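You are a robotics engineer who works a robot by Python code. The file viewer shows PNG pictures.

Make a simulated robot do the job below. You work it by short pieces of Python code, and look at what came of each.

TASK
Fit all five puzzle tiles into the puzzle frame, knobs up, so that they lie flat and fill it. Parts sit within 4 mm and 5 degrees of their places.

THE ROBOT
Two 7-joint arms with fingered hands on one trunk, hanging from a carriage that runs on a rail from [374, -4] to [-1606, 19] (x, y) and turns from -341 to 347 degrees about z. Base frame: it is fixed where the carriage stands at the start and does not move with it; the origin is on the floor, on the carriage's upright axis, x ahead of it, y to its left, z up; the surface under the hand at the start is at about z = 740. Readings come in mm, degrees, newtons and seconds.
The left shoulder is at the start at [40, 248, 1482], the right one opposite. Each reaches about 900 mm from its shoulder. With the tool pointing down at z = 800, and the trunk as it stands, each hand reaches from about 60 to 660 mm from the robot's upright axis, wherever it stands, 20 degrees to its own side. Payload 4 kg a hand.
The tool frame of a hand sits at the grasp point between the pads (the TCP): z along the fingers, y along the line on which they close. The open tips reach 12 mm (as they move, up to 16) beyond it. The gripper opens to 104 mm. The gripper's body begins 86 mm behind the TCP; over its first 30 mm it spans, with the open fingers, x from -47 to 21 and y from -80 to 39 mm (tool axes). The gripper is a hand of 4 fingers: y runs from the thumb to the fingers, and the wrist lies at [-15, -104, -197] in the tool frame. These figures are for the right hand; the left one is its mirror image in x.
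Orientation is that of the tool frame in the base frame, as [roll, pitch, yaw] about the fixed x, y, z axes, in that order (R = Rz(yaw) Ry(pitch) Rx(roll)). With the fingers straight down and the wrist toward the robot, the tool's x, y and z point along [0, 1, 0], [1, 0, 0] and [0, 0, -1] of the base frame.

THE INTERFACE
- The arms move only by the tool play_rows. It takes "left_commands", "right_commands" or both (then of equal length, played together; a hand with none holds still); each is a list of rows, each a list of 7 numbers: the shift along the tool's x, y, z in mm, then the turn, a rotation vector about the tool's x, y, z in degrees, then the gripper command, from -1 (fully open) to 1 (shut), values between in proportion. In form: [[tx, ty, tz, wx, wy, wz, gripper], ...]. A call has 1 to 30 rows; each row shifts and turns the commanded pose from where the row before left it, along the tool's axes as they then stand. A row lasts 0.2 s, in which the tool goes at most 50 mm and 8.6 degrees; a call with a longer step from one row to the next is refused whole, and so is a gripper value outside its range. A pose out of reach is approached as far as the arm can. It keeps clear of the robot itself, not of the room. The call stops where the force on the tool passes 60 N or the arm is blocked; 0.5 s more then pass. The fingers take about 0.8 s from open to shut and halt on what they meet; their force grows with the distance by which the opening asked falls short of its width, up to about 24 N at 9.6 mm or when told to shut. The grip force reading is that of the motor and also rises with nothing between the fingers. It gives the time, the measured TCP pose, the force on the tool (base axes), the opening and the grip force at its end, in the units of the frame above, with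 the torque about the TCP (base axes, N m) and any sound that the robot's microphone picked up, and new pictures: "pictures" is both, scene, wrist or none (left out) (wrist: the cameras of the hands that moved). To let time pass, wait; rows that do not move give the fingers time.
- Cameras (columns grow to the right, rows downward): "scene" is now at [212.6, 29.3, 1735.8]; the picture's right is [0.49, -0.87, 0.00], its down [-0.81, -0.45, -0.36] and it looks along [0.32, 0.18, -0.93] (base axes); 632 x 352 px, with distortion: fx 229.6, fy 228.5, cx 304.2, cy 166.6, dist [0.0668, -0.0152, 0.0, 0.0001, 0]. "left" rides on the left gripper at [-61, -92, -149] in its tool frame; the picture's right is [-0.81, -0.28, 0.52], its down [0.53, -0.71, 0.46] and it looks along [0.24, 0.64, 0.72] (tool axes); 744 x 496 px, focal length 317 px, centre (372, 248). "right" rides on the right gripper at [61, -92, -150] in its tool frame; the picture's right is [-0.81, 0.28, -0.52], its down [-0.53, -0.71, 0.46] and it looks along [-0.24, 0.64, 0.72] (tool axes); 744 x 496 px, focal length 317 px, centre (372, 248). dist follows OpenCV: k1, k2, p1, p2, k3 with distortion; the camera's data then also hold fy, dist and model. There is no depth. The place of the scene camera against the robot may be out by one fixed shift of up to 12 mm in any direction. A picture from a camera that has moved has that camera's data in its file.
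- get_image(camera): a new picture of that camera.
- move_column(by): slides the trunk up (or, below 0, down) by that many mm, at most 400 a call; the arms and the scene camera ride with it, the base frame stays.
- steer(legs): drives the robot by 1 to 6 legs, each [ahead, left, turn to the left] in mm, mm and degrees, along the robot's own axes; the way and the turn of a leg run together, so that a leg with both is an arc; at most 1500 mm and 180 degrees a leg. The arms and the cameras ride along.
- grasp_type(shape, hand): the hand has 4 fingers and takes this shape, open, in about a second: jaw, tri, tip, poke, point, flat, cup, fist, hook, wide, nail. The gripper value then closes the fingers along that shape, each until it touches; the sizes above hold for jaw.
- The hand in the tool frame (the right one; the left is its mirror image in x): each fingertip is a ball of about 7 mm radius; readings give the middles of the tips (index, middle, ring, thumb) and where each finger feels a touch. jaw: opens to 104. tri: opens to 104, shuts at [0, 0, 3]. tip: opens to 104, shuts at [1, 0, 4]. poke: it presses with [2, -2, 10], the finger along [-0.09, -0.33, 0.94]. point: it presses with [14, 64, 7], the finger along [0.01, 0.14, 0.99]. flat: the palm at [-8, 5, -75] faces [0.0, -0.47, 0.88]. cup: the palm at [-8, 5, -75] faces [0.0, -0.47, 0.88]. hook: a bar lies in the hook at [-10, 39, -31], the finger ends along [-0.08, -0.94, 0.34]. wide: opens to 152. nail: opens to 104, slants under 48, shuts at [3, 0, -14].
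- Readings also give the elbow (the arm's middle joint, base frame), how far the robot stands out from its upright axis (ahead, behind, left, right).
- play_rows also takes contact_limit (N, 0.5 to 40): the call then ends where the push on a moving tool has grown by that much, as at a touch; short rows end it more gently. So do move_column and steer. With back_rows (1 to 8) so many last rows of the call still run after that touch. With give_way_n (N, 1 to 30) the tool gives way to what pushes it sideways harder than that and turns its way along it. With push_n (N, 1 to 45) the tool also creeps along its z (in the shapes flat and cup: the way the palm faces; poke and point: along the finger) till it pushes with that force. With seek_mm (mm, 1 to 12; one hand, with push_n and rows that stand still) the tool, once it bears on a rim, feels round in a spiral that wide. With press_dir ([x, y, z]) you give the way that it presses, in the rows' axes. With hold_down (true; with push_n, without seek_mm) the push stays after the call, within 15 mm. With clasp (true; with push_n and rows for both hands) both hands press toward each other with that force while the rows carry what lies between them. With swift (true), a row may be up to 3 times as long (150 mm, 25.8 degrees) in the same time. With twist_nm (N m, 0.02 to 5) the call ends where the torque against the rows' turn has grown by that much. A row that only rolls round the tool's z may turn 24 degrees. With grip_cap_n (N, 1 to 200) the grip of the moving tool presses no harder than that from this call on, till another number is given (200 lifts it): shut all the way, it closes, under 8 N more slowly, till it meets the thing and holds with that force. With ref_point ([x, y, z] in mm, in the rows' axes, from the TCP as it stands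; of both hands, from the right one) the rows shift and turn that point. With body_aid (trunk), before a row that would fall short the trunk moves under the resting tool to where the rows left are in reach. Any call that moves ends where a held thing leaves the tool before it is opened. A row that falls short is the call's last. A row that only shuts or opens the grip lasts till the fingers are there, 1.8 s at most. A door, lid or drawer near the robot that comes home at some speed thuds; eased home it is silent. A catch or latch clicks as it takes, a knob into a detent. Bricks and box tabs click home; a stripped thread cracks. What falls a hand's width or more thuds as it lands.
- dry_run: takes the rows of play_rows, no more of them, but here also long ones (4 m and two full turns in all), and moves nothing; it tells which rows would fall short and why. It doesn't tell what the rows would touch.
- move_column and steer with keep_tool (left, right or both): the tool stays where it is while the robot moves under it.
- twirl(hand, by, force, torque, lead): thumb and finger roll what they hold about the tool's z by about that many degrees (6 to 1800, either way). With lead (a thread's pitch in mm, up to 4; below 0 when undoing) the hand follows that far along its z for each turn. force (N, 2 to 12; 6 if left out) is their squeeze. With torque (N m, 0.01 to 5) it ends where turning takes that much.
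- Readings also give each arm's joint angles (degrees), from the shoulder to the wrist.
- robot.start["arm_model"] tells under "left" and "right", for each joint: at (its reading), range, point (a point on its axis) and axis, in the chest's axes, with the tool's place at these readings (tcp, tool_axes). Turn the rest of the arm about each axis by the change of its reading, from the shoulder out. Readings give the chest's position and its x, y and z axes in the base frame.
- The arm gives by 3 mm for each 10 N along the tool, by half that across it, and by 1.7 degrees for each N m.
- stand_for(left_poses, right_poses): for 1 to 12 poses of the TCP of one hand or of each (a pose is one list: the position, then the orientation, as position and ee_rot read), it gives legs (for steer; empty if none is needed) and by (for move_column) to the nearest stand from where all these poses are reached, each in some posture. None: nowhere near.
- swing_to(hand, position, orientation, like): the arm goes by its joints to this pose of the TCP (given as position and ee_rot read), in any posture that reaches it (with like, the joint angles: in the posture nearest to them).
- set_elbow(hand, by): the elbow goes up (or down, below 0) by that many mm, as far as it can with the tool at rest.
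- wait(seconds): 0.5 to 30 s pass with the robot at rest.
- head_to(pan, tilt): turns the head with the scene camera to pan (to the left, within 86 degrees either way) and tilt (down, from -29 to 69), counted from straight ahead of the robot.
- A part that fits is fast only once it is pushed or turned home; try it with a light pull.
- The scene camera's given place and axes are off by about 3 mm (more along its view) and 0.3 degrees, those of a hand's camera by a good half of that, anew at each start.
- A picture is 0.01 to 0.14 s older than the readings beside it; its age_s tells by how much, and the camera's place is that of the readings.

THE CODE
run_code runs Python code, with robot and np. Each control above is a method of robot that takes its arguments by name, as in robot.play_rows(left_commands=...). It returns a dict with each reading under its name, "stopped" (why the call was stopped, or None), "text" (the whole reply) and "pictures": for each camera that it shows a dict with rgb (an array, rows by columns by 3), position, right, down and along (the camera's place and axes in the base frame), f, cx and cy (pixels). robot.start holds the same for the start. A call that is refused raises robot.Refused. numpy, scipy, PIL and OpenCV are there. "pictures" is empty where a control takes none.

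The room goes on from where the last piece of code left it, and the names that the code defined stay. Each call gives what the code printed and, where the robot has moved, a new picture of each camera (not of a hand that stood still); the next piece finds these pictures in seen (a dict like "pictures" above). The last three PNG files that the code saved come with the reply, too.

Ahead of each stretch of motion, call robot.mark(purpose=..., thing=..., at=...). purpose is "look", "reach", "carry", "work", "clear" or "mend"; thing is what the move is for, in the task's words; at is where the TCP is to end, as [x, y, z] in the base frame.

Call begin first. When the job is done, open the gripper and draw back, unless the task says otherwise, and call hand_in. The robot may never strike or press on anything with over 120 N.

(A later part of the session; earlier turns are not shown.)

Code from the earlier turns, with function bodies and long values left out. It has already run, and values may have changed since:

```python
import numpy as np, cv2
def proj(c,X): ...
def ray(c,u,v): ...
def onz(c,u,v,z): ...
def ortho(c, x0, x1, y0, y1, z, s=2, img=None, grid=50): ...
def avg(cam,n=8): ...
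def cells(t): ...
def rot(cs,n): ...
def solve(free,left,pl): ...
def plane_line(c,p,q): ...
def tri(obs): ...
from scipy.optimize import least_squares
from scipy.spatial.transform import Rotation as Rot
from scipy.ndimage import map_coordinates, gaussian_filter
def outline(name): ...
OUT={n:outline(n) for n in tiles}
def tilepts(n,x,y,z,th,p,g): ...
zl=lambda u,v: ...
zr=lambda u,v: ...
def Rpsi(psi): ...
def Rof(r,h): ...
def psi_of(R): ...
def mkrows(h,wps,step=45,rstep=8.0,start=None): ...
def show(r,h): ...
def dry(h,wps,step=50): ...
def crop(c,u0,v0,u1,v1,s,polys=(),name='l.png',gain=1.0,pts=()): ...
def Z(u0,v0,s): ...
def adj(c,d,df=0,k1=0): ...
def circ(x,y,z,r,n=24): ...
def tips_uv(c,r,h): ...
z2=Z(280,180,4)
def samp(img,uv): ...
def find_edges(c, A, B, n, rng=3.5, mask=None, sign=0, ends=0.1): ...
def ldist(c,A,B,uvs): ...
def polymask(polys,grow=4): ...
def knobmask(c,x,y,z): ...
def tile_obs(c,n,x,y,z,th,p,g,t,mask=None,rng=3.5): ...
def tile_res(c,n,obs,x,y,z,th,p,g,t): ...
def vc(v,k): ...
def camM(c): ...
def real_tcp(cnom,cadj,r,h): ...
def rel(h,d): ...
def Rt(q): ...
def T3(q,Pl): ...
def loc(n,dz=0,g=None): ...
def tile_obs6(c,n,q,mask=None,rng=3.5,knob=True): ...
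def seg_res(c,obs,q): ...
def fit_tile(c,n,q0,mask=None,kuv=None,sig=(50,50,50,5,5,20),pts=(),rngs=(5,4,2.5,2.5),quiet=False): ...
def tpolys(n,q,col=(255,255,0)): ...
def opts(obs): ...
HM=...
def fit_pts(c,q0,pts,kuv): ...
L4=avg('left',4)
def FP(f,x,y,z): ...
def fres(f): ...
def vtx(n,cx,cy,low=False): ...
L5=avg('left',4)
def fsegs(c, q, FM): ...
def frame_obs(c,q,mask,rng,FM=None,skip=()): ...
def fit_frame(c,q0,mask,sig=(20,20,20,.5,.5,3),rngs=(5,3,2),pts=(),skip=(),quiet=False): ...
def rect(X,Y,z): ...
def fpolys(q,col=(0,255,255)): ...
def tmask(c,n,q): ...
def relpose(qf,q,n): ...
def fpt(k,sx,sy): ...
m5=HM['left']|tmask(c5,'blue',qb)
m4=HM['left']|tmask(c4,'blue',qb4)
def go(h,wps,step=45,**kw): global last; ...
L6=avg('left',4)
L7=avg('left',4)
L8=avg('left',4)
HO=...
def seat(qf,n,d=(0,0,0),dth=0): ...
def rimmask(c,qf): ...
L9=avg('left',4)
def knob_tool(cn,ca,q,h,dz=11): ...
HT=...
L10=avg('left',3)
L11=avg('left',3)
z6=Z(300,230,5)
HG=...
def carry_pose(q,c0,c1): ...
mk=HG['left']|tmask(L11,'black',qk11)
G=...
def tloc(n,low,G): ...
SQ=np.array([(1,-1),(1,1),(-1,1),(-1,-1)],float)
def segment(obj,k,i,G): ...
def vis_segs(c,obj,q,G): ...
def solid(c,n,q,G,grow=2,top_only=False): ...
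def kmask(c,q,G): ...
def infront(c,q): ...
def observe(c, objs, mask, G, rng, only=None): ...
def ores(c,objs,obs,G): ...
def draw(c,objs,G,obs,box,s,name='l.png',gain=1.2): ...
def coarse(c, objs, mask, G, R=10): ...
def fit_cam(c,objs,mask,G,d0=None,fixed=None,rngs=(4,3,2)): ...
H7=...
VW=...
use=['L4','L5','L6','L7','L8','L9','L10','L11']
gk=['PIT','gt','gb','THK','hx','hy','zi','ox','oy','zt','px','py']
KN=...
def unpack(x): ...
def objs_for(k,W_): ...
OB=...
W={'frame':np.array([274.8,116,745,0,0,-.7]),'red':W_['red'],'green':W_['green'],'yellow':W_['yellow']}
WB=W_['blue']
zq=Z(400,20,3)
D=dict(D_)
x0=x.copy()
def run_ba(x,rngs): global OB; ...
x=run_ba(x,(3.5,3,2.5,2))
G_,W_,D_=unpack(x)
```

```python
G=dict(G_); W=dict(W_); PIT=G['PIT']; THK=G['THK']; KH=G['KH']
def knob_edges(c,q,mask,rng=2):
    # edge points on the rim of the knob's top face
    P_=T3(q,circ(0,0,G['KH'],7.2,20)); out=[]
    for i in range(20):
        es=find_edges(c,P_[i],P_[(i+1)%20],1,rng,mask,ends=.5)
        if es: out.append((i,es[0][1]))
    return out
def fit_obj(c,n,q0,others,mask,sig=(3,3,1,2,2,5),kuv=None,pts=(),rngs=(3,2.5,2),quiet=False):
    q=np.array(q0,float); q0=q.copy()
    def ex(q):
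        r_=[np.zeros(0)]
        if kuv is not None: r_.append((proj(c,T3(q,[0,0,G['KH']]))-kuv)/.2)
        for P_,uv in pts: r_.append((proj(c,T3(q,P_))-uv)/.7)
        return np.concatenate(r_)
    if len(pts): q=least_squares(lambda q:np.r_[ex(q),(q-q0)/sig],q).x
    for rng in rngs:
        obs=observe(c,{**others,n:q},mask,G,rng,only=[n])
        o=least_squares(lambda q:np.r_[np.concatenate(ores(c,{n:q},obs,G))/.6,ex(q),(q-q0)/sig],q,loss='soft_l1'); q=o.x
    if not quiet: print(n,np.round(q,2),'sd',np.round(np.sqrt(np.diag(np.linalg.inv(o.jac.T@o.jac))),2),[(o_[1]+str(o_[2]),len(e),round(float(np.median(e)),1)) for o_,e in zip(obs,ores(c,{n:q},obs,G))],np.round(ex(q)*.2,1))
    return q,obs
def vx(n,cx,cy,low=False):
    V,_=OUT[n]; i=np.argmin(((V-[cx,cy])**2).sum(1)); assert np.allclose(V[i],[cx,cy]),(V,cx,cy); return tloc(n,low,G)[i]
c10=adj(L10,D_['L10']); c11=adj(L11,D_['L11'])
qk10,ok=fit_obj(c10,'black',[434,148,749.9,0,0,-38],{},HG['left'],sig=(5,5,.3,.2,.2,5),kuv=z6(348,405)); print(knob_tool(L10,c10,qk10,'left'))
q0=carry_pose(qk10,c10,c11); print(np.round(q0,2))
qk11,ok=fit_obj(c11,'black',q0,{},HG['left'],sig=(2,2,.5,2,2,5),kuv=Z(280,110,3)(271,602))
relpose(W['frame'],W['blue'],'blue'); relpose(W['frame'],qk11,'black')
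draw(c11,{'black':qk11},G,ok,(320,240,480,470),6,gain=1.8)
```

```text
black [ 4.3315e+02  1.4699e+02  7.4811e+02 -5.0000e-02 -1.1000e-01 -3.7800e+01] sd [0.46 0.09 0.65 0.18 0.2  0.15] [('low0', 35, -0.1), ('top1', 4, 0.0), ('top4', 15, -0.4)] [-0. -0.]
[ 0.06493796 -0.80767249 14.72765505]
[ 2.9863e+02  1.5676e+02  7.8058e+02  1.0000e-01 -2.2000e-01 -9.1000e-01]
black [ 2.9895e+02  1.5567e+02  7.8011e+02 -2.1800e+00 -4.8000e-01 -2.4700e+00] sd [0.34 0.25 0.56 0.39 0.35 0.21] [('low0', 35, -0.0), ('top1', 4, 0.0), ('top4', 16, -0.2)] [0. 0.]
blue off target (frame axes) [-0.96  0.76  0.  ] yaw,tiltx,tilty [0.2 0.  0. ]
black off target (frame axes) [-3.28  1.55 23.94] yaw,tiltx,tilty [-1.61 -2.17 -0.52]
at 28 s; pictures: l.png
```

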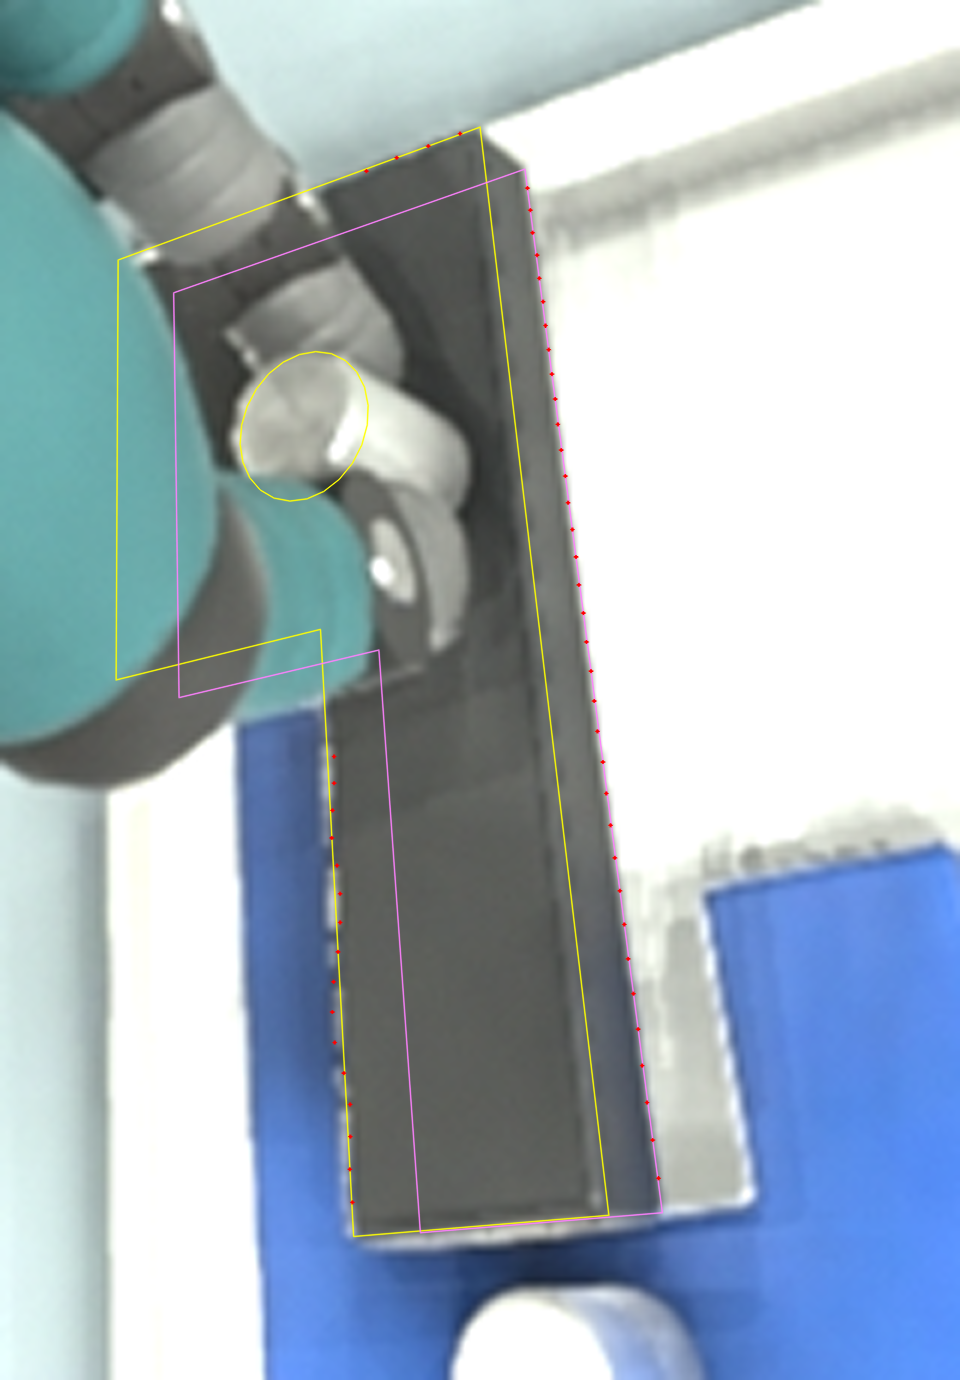

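```python
def vis_segs(c,obj,q,G,_old=vis_segs):
    if obj=='frame': return _old(c,obj,q,G)
    cl=Rt(q).T@(c['position']-q[:3]); S=[]; T=tloc(obj,False,G)
    for i in range(len(T)):
        e=T[(i+1)%len(T)]-T[i]; nr=np.array([e[1],-e[0],0])/np.linalg.norm(e); s=(cl-T[i])@nr/cl[2]
        S.append(('low',i) if s>.12 else ('top',i))
    return S
c9=adj(L9,D_['L9'])
qk=np.array([432.5,146.5,749.9,0,0,-37.6]); Gk=dict(G)
for it in range(3):
    o9=observe(c9,{'black':qk},HT['left'],Gk,2.5); o10=observe(c10,{'black':qk},HG['left'],Gk,2.5)
    def f(y):
        g=dict(G,gt=y[0],gb=y[1]); qa=np.r_[y[2:4],749.9,0,0,y[4]]; qb_=np.r_[y[5:7],749.9,0,0,y[7]]
        return np.r_[np.concatenate(ores(c9,{'black':qa},o9,g)+ores(c10,{'black':qb_},o10,g))/.6,(proj(c9,T3(qa,[0,0,KH]))-z2(435,534))/.2,(proj(c10,T3(qb_,[0,0,KH]))-z6(348,405))/.2]
    y=least_squares(f,[1,1,*qk[[0,1,5]],*qk[[0,1,5]]],loss='soft_l1').x; qk=np.r_[y[5:7],749.9,0,0,y[7]]; Gk=dict(G,gt=y[0],gb=y[1])
print(np.round(y,2), f(y)[-4:]*.2, knob_tool(L10,c10,qk,'left'))
G0=dict(G); G=Gk
q0=carry_pose(qk,c10,c11); print(np.round(q0,2))
qk11,ok=fit_obj(c11,'black',q0,{},HG['left'],sig=(2,2,.3,2,2,5),kuv=Z(280,110,3)(271,602))
relpose(W['frame'],qk11,'black'); G=G0
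print(np.degrees(Rot.from_matrix(camM(c11)@camM(L11).T).as_rotvec()))
```

```text
[  1.14   1.53 433.47 146.1  -37.34 432.19 146.38 -37.86] [ 0.34216947  0.29458518 -0.04628899 -0.94981183] [-0.88751428 -1.44188063 12.94947472]
[ 2.9822e+02  1.5570e+02  7.8237e+02  8.0000e-02 -1.0000e-01 -9.7000e-01]
black [ 2.9729e+02  1.5423e+02  7.8287e+02 -1.8600e+00 -2.0000e-02 -2.2600e+00] sd [0.11 0.14 0.3  0.34 0.37 0.2 ] [('low0', 35, -0.0), ('top1', 4, 0.3), ('top4', 16, -0.1), ('top5', 7, 0.1)] [0.  0.1]
black off target (frame axes) [-4.91  0.09 26.69] yaw,tiltx,tilty [-1.41 -1.86 -0.05]
[-0.08982428 -0.16550835 -0.01575532]
at 28 s; pictures: none, as the robot has not moved
```

```python
r=go('left',[(rel('left',(4.4,0.1,-10)),14.5,1,4)])
L12=avg('left',3); L12['r']=r
```

```text
left t 29.2 stop None pos [303.8, 153.8, 785.9] rot [179.8, 0.3, 104.4] F [-0.1, -0.9, -1.7] w 7.1 gf 10.0 
  elbow [-67.4, 276.4, 1174.4] out [517.0, 147.0, 341.0, 485.0] chest [-0.4, -0.1, 1482.4] q [-24.2, 6.5, -23.0, 86.6, -42.7, -38.3, 65.8] 
  tips [[-1.7, 9.9, 3.5], [8.7, -2.0, -59.3], [24.7, -3.8, -66.1], [-1.5, -13.9, 2.5]] {'left_touch': [[-2.8, 6.0, 4.1], None, None, [-2.0, -8.5, 3.2]]}
at 29 s; pictures: scene, left
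```

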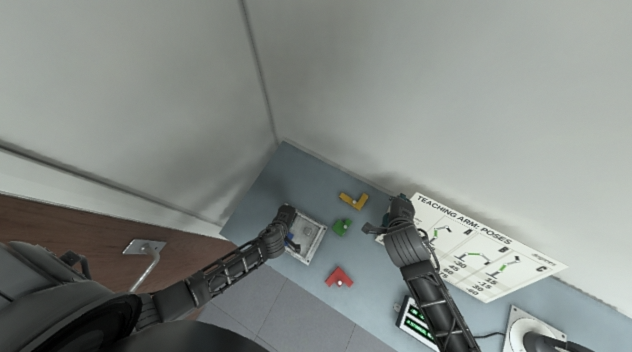

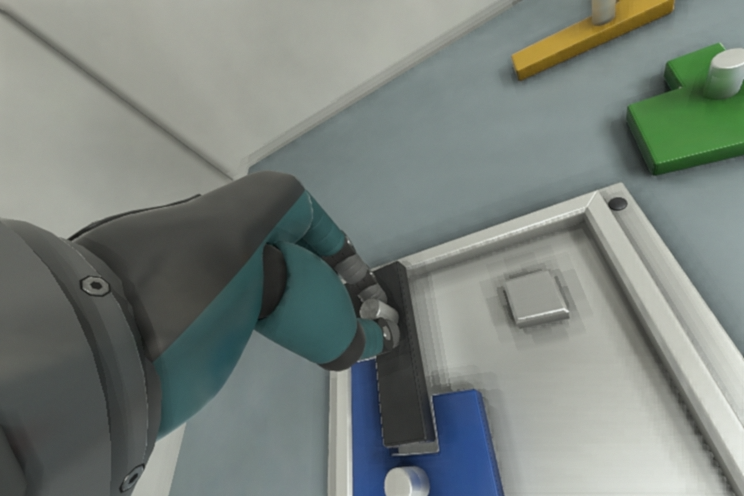

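```python
def locate(c,objs,mask,d0=None,fixed=None):
    d,obs,med=fit_cam(c,objs,mask,G,d0=d0,fixed=fixed); print('cam',np.round(d,2),'med',round(med,2),'n',sum(len(o_[3]) for o_ in obs)); return adj(c,d),obs,d
mk=HG['left']|solid(L12,'black',carry_pose(qk11,c11,L12),G,5)
c12,ob,d=locate(L12,W,mk)
G=Gk; qk12,ok=fit_obj(c12,'black',carry_pose(qk11,c11,c12),{},HG['left'],sig=(2,2,.3,2,2,5),kuv=Z(280,110,3)(271,602)); G=G0
relpose(W['frame'],qk12,'black')
draw(c12,{**W,'black':qk12},G,ok+ob,(320,230,520,496),5,gain=1.5)
```

```text
cam [ 0.38 -1.14  0.76  0.16  0.07 -0.02] med 0.12 n 307
black [ 3.0119e+02  1.5393e+02  7.7434e+02 -1.9700e+00  2.7000e-01  1.6800e+00] sd [0.47 0.37 0.81 0.42 0.35 0.21] [('low0', 35, 0.1), ('top1', 4, 0.2), ('top4', 16, 0.5)] [-0.  -0.1]
black off target (frame axes) [-1.01 -0.15 18.16] yaw,tiltx,tilty [ 2.52 -1.98  0.24]
at 29 s; pictures: l.png
```

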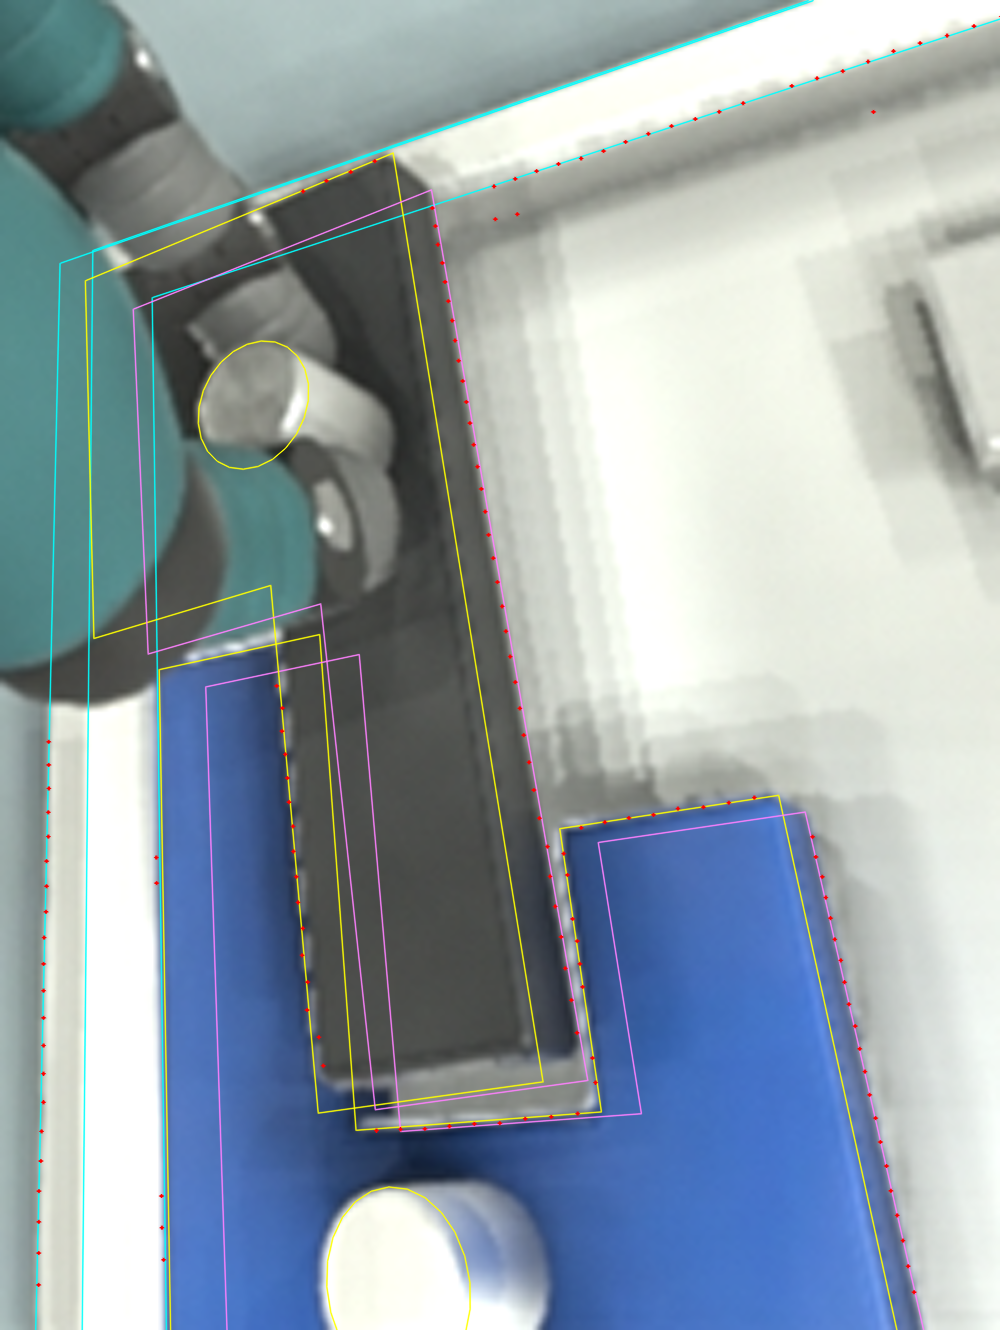

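```python
zz=Z(320,230,5)
G=Gk
pts=[(vx('black',-2.5,.5),zz(323,1076)),(vx('black',-2.5,-.5,1),zz(576,1051)),(vx('black',1.5,-.5),zz(393,153)),(vx('black',1.5,-.5,1),zz(433,192))]
for sg in (.3,3):
    qk12,ok=fit_obj(c12,'black',carry_pose(qk11,c11,c12),{},HG['left'],sig=(2,2,sg,3,3,5),kuv=zz(253,404),pts=pts,rngs=(2,2))
    relpose(W['frame'],qk12,'black')
draw(c12,{**W,'black':qk12},G,ok+ob,(320,230,520,496),5,gain=1.5); G=G0
```

```text
black [303.27 154.83 772.23  -2.25   1.48   2.1 ] sd [0.1  0.14 0.27 0.36 0.44 0.23] [('low0', 34, 0.1), ('top1', 4, 0.0), ('top4', 16, 0.8), ('top5', 7, -0.3)] [-0.  -2.7 -0.3  0.5  0.1  0.1 -0.1  0.  -0.2  0. ]
black off target (frame axes) [ 1.05  0.78 16.05] yaw,tiltx,tilty [ 2.92 -2.27  1.44]
black [303.3  154.85 772.18  -2.26   1.38   2.06] sd [0.14 0.29 0.62 0.43 0.65 0.33] [('low0', 34, 0.1), ('top1', 4, -0.0), ('top4', 16, 0.8), ('top5', 6, -0.1)] [-0.  -2.6 -0.3  0.5  0.1  0.1 -0.1 -0.  -0.2 -0. ]
black off target (frame axes) [ 1.09  0.8  16.  ] yaw,tiltx,tilty [ 2.88 -2.28  1.34]
at 29 s; pictures: l.png
```

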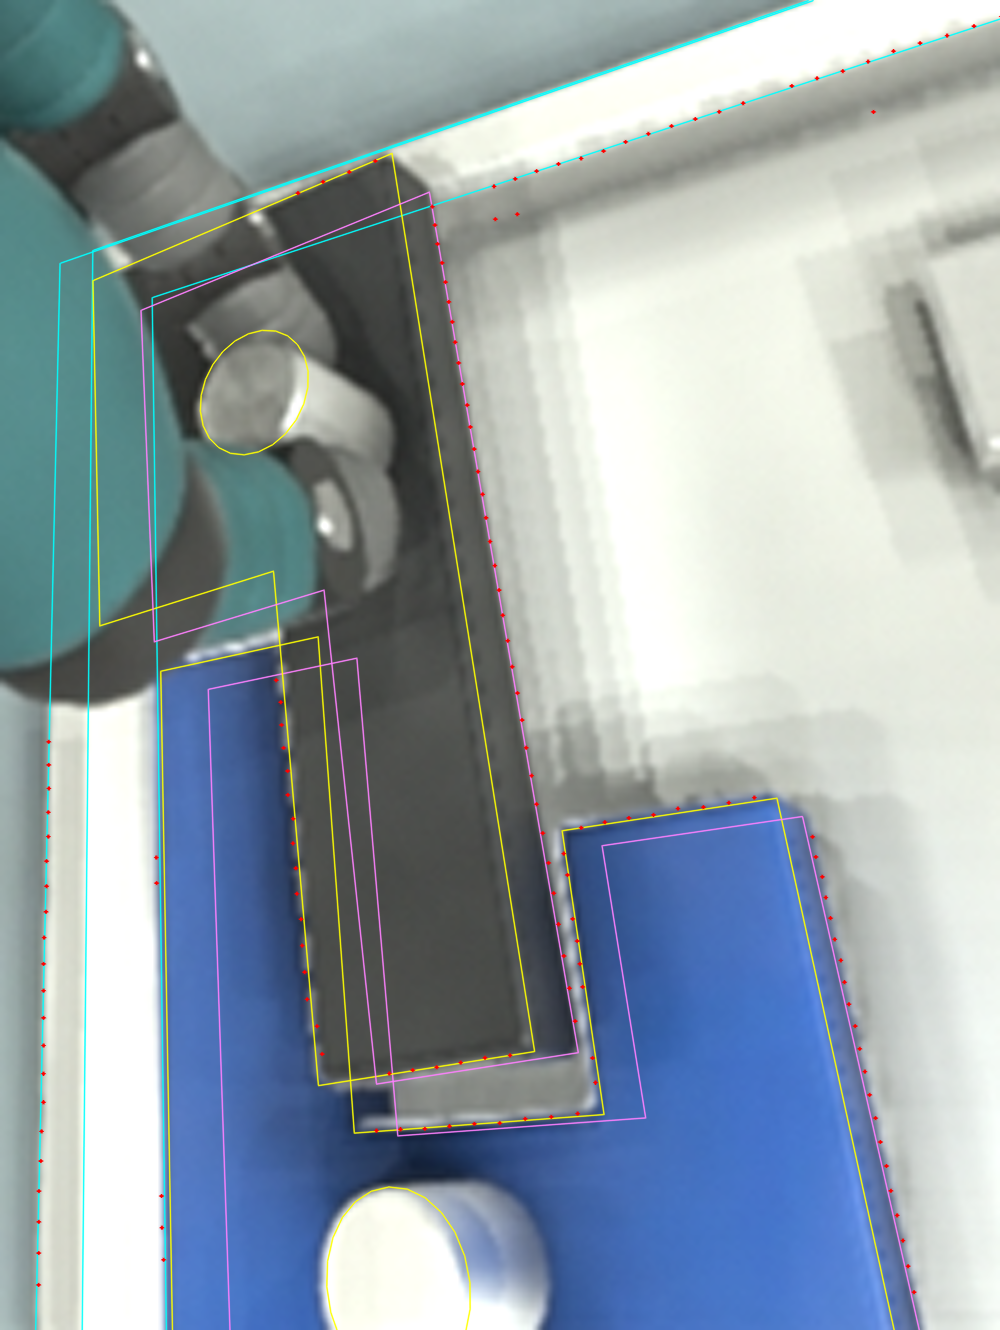

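```python
r=go('left',[(rel('left',(-0.2,0.1,-1.5)),12.2,1,2)])
r=go('left',[(rel('left',(0,0,-16)),12.2,1,2.7)],contact_limit=5)
L13=avg('left',3); L13['r']=r
crop(L13,320,230,520,496,5,gain=1.5)
```

```text
left t 29.9 stop None pos [303.9, 154.9, 785.3] rot [179.9, 0.2, 102.4] F [-0.7, -0.8, -1.7] w 7.2 gf 9.9 
  elbow [-63.2, 287.4, 1173.9] out [517.0, 144.0, 356.0, 486.0] chest [-0.4, -0.3, 1482.1] q [-23.5, 9.0, -25.0, 86.8, -41.1, -38.3, 65.8] 
  tips [[-1.7, 9.9, 3.5], [8.7, -2.0, -59.3], [24.7, -3.8, -66.1], [-1.5, -13.9, 2.5]] {'left_touch': [[-1.7, 6.1, 5.0], None, None, [-1.8, -8.5, 2.1]]}
left t 31.1 stop stopped in row 4 (left hand): the force on the tool changed by as much as was asked; the commanded pose now lies on the row's line, as far along as the tool got pos [304.3, 154.1, 781.2] rot [179.9, 0.2, 102.4] F [-1.5, -1.4, 0.2] w 7.6 gf 9.8 
  elbow [-55.5, 297.2, 1174.2] out [517.0, 136.0, 370.0, 486.0] chest [-0.3, -1.4, 1481.6] q [-21.9, 11.2, -28.1, 86.0, -40.9, -39.6, 69.4] 
  tips [[-1.1, 10.1, 3.7], [8.7, -2.0, -59.3], [24.7, -3.8, -66.1], [-0.5, -14.3, 3.8]] {'left_touch': [[-1.5, 5.7, 3.8], None, None, [-1.7, -7.3, 3.1]]}
at 31 s; pictures: scene, left, l.png
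```

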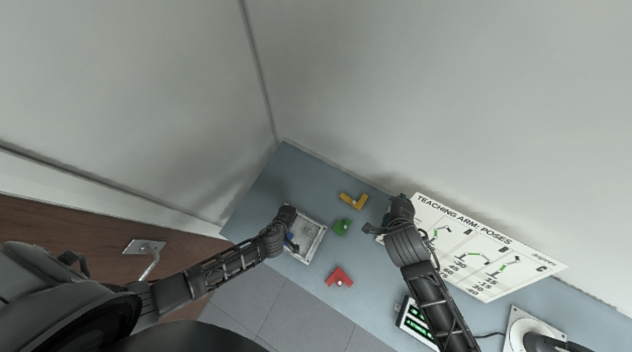

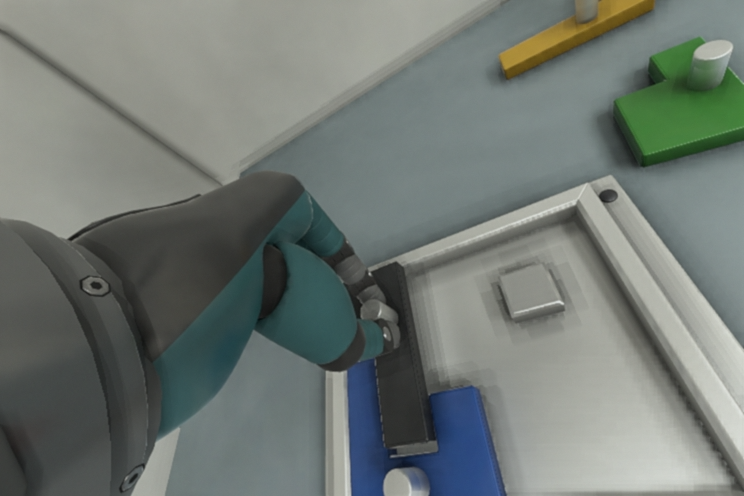

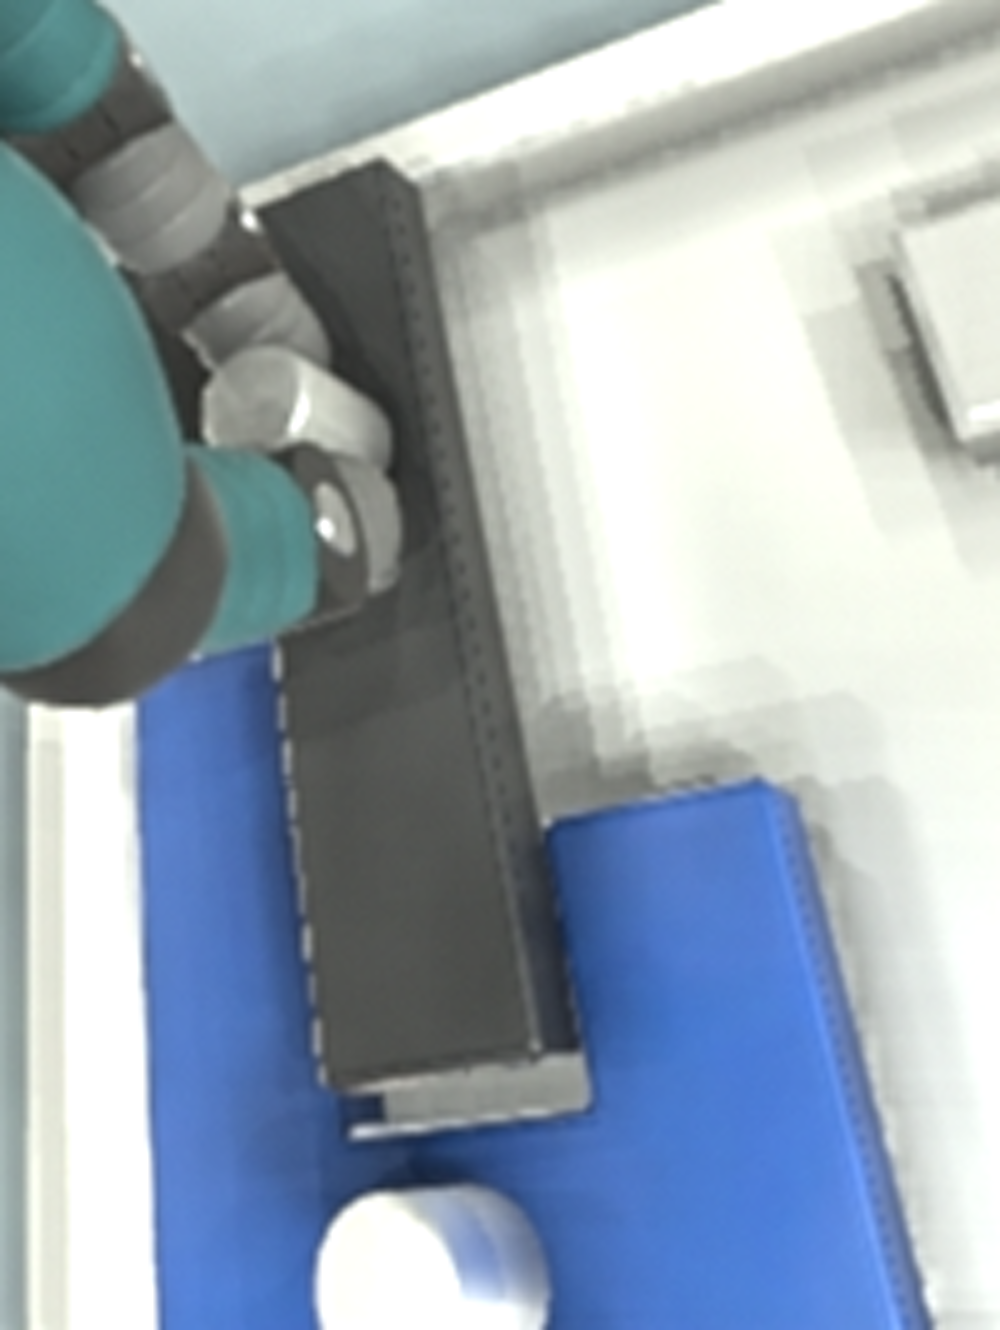

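```python
mk=HG['left']|solid(L13,'black',carry_pose(qk12,c12,L13),G,5)
c13,ob,d=locate(L13,W,mk)
G=Gk
pts=[(vx('black',-2.5,.5),zz(328,1088)),(vx('black',-2.5,-.5,1),zz(581,1049)),(vx('black',1.5,-.5),zz(381,157)),(vx('black',1.5,-.5,1),zz(419,188))]
qk13,ok=fit_obj(c13,'black',carry_pose(qk12,c12,c13),{},HG['left'],sig=(2,2,1,3,3,5),kuv=zz(254,401),pts=pts,rngs=(2,2))
relpose(W['frame'],qk13,'black')
draw(c13,{**W,'black':qk13},G,ok+ob,(320,230,520,496),5,gain=1.5); G=G0
print(c13['position']-c12['position'], c12['position']-c11['position'])
```

```text
cam [-0.4   0.35  2.94  0.15 -0.01 -0.12] med 0.16 n 299
black [ 3.0318e+02  1.5416e+02  7.6828e+02 -5.6000e-01  5.0000e-02  2.4000e-01] sd [0.14 0.25 0.53 0.44 0.65 0.31] [('low0', 33, 0.1), ('top1', 4, -0.0), ('top4', 16, 1.0), ('top5', 6, -0.2)] [-0.1 -0.7 -0.4  0.2 -0.1  0.3  0.2 -0.2  0.1  0.2]
black off target (frame axes) [ 0.97  0.11 12.11] yaw,tiltx,tilty [ 1.09 -0.56  0.04]
[-2.48615425  1.66925613 -3.96100063] [  7.12908969  -0.87838662 -10.52958658]
at 31 s; pictures: l.png
```

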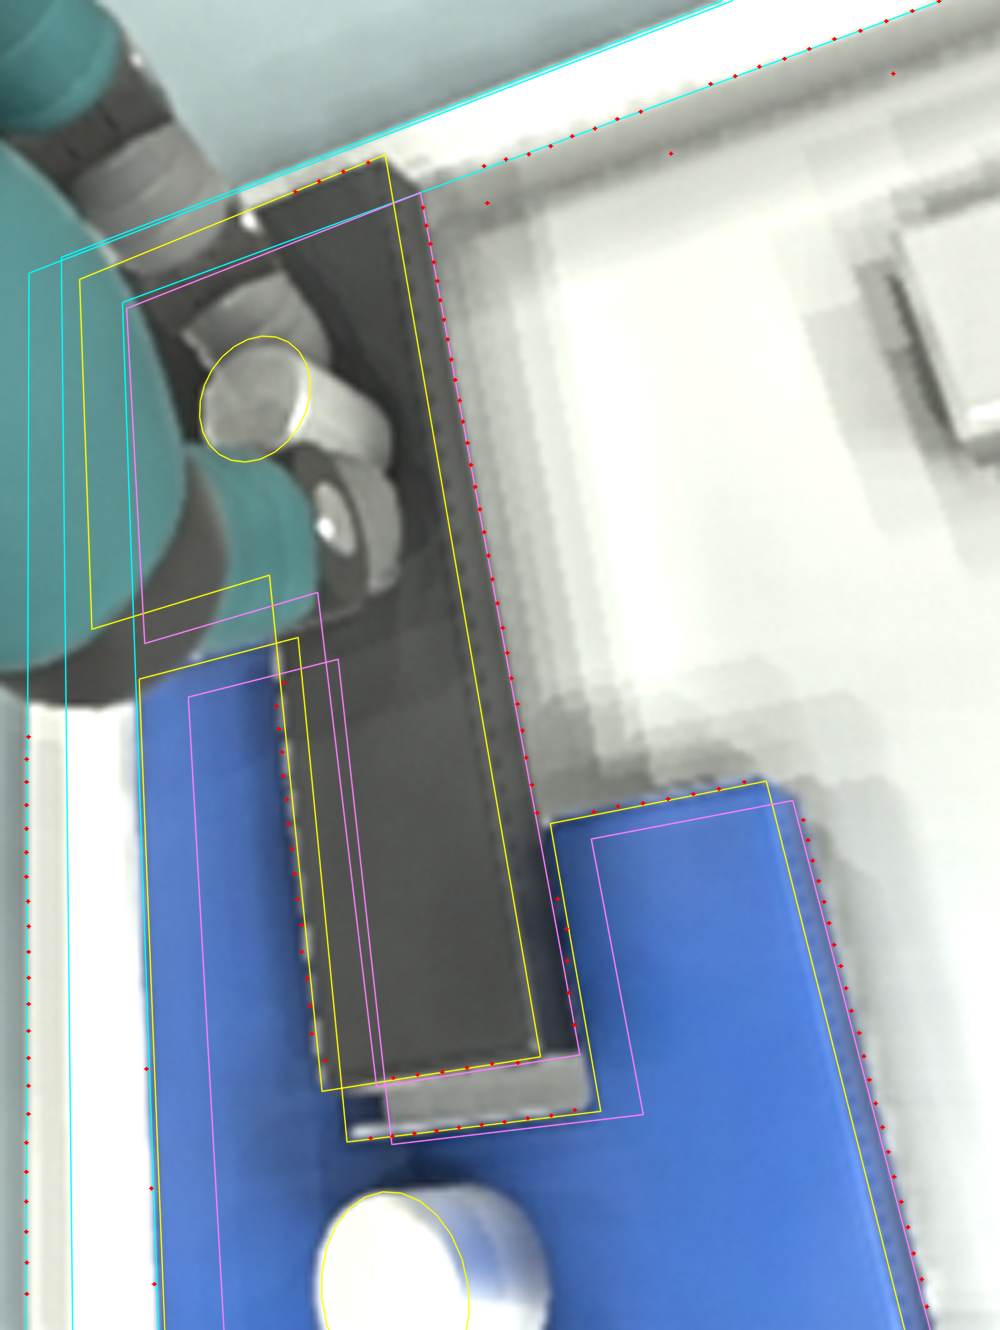

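```python
r=go('left',[(rel('left',(-1.2,0.4,0.5)),11.2,1,2)])
r=go('left',[(rel('left',(0,0,-13.5)),11.2,1,2.3)],contact_limit=6)
L14=avg('left',3); L14['r']=r
crop(L14,320,230,520,496,5,gain=1.5)
```

```text
left t 31.6 stop None pos [302.6, 155.3, 783.7] rot [179.9, 0.4, 101.2] F [-1.0, -0.3, -0.3] w 7.6 gf 10.3 
  elbow [-56.0, 302.8, 1175.5] out [517.0, 137.0, 374.0, 486.0] chest [-0.2, -1.4, 1481.7] q [-22.2, 12.0, -28.3, 86.7, -40.2, -39.2, 68.6] 
  tips [[-1.1, 10.1, 3.7], [8.7, -2.0, -59.3], [24.7, -3.8, -66.1], [-0.5, -14.3, 3.8]] {'left_touch': [[-1.6, 6.3, 4.1], None, None, [-2.3, -8.2, 3.2]]}
left t 33.5 stop stopped in row 6 (left hand): the force on the tool changed by as much as was asked; the commanded pose now lies on the row's line, as far along as the tool got pos [302.5, 153.2, 776.3] rot [179.9, 0.4, 101.2] F [-0.2, -2.6, 0.5] w 7.2 gf 10.1 
  elbow [-49.9, 302.8, 1172.3] out [517.0, 131.0, 378.0, 486.0] chest [-0.2, -1.5, 1481.3] q [-20.9, 12.5, -29.8, 84.6, -41.1, -39.0, 71.2] 
  tips [[-0.9, 8.8, 3.9], [8.7, -2.0, -59.3], [24.7, -3.8, -66.1], [-2.0, -12.8, 3.3]] {'left_touch': [[-2.7, 4.6, 4.0], None, None, [-2.7, -7.8, 3.2]]}
at 33 s; pictures: scene, left, l.png
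```

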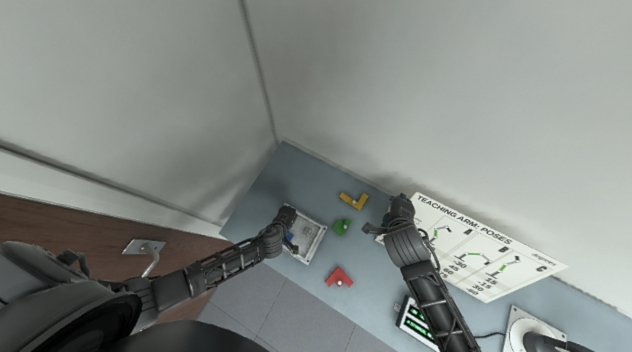

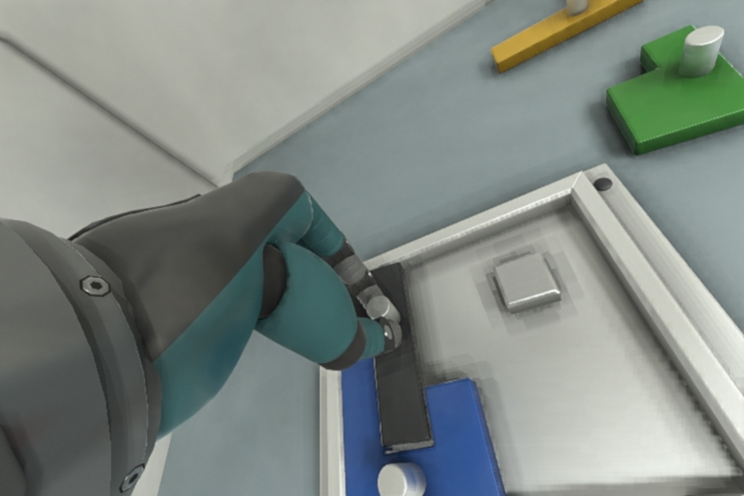

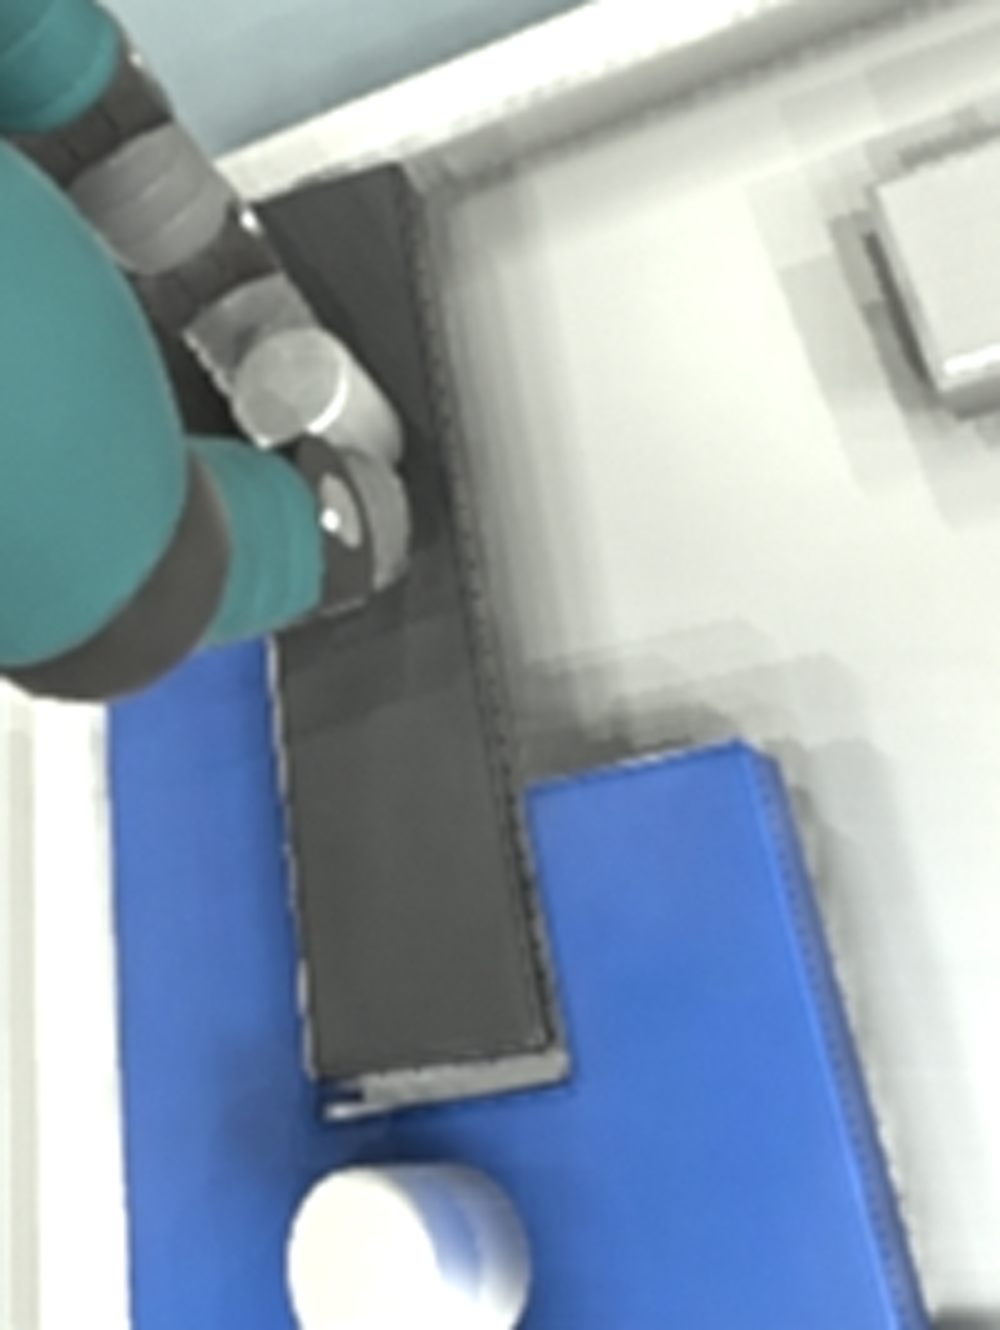

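```python
mk=HG['left']|solid(L14,'black',carry_pose(qk13,c13,L14),G,5)
c14,ob,d=locate(L14,W,mk)
G=Gk
pts=[(vx('black',-2.5,.5),zz(316,1080)),(vx('black',-2.5,-.5),zz(552,1047)),(vx('black',1.5,-.5),zz(400,160))]
q=fit_pts(c14,carry_pose(qk13,c13,c14),pts,zz(290,385))
qk14,ok=fit_obj(c14,'black',q,{},HG['left'],sig=(2,2,2,10,10,5),kuv=zz(290,385),pts=pts,rngs=(1.5,))
relpose(W['frame'],qk14,'black')
draw(c14,{**W,'black':qk14},G,ok+ob,(320,230,520,496),5,gain=1.5); G=G0
Tl=(T3(qk14,tloc('black',1,dict(G,gb=.55)))-W['frame'][:3])@Rt(W['frame']); print(np.round(Tl,1))
```

```text
cam [-1.25 -0.82  2.09  0.33  0.4   0.07] med 0.25 n 238
pts [ 3.0196e+02  1.5351e+02  7.6032e+02  9.0000e+00  1.6000e-01 -1.3300e+00] [ 0.4 -0.  -0.3  0.2 -0.1  0.1  0.1 -0.2]
black [ 3.0168e+02  1.5306e+02  7.6101e+02  8.5200e+00 -2.9000e-01 -1.8800e+00] sd [0.1  0.14 0.29 0.3  0.35 0.19] [('low0', 24, 0.2), ('top1', 4, 0.0), ('top4', 14, 0.1), ('top5', 9, 0.1)] [-0.  -0.1 -0.   0.1 -0.2  0.3  0.1 -0.2]
black off target (frame axes) [-0.51 -1.02  4.83] yaw,tiltx,tilty [-1.04  8.52 -0.17]
[[-39.1  28.5   3.1]
 [ 63.8  26.6   3.1]
 [ 64.7  76.9  10.7]
 [ 13.8  77.9  10.6]
 [ 13.3  52.2   6.8]
 [-38.7  53.1   6.8]]
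at 33 s; pictures: l.png
```

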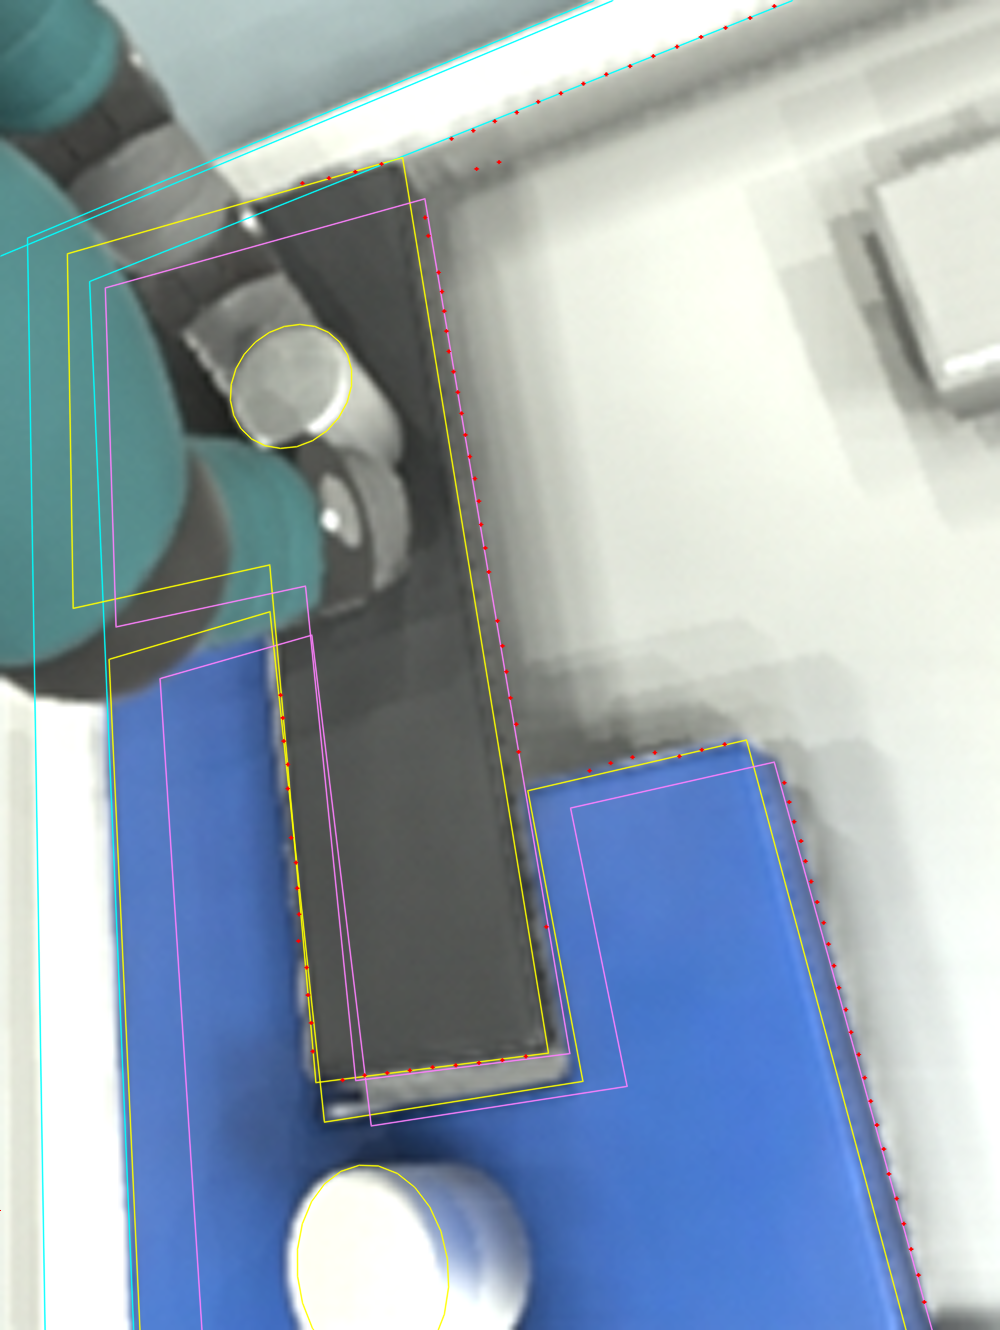

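```python
robot.mark(purpose='mend',thing='black puzzle tile',at=[302,154,772])
Rl=Rot.from_euler('x',-8.0,degrees=True).as_matrix()@Rpsi(11.2)
r=go('left',[(rel('left',(0,-2.2,0.3)),11.2,1,1.2),(rel('left',(0,-1.1,0.9)),Rot.from_euler('x',-2.7,degrees=True).as_matrix()@Rpsi(11.2),1),(rel('left',(0,-0.1,1.3)),Rot.from_euler('x',-5.4,degrees=True).as_matrix()@Rpsi(11.2),1),(rel('left',(0,0.9,1.6)),Rl,1)])
L15=avg('left',3); L15['r']=r
crop(L15,320,230,520,496,5,gain=1.5)
```

```text
left t 34.9 stop stopped in row 5 (left hand): the held thing left the tool; the commanded pose is now the measured one pos [302.5, 155.4, 776.8] rot [-179.1, 3.8, 101.4] F [0.0, 0.0, -0.5] w 0.0 gf 10.2 
  elbow [-48.4, 313.0, 1175.0] out [517.0, 131.0, 389.0, 485.0] chest [-0.2, -1.2, 1481.3] q [-21.2, 14.2, -29.2, 85.6, -36.0, -36.2, 70.2] 
  tips [[-1.5, 3.6, 3.7], [8.1, -4.7, -49.2], [24.2, -6.5, -56.7], [1.2, -5.5, 2.6]] {}
at 35 s; pictures: scene, left, l.png
```

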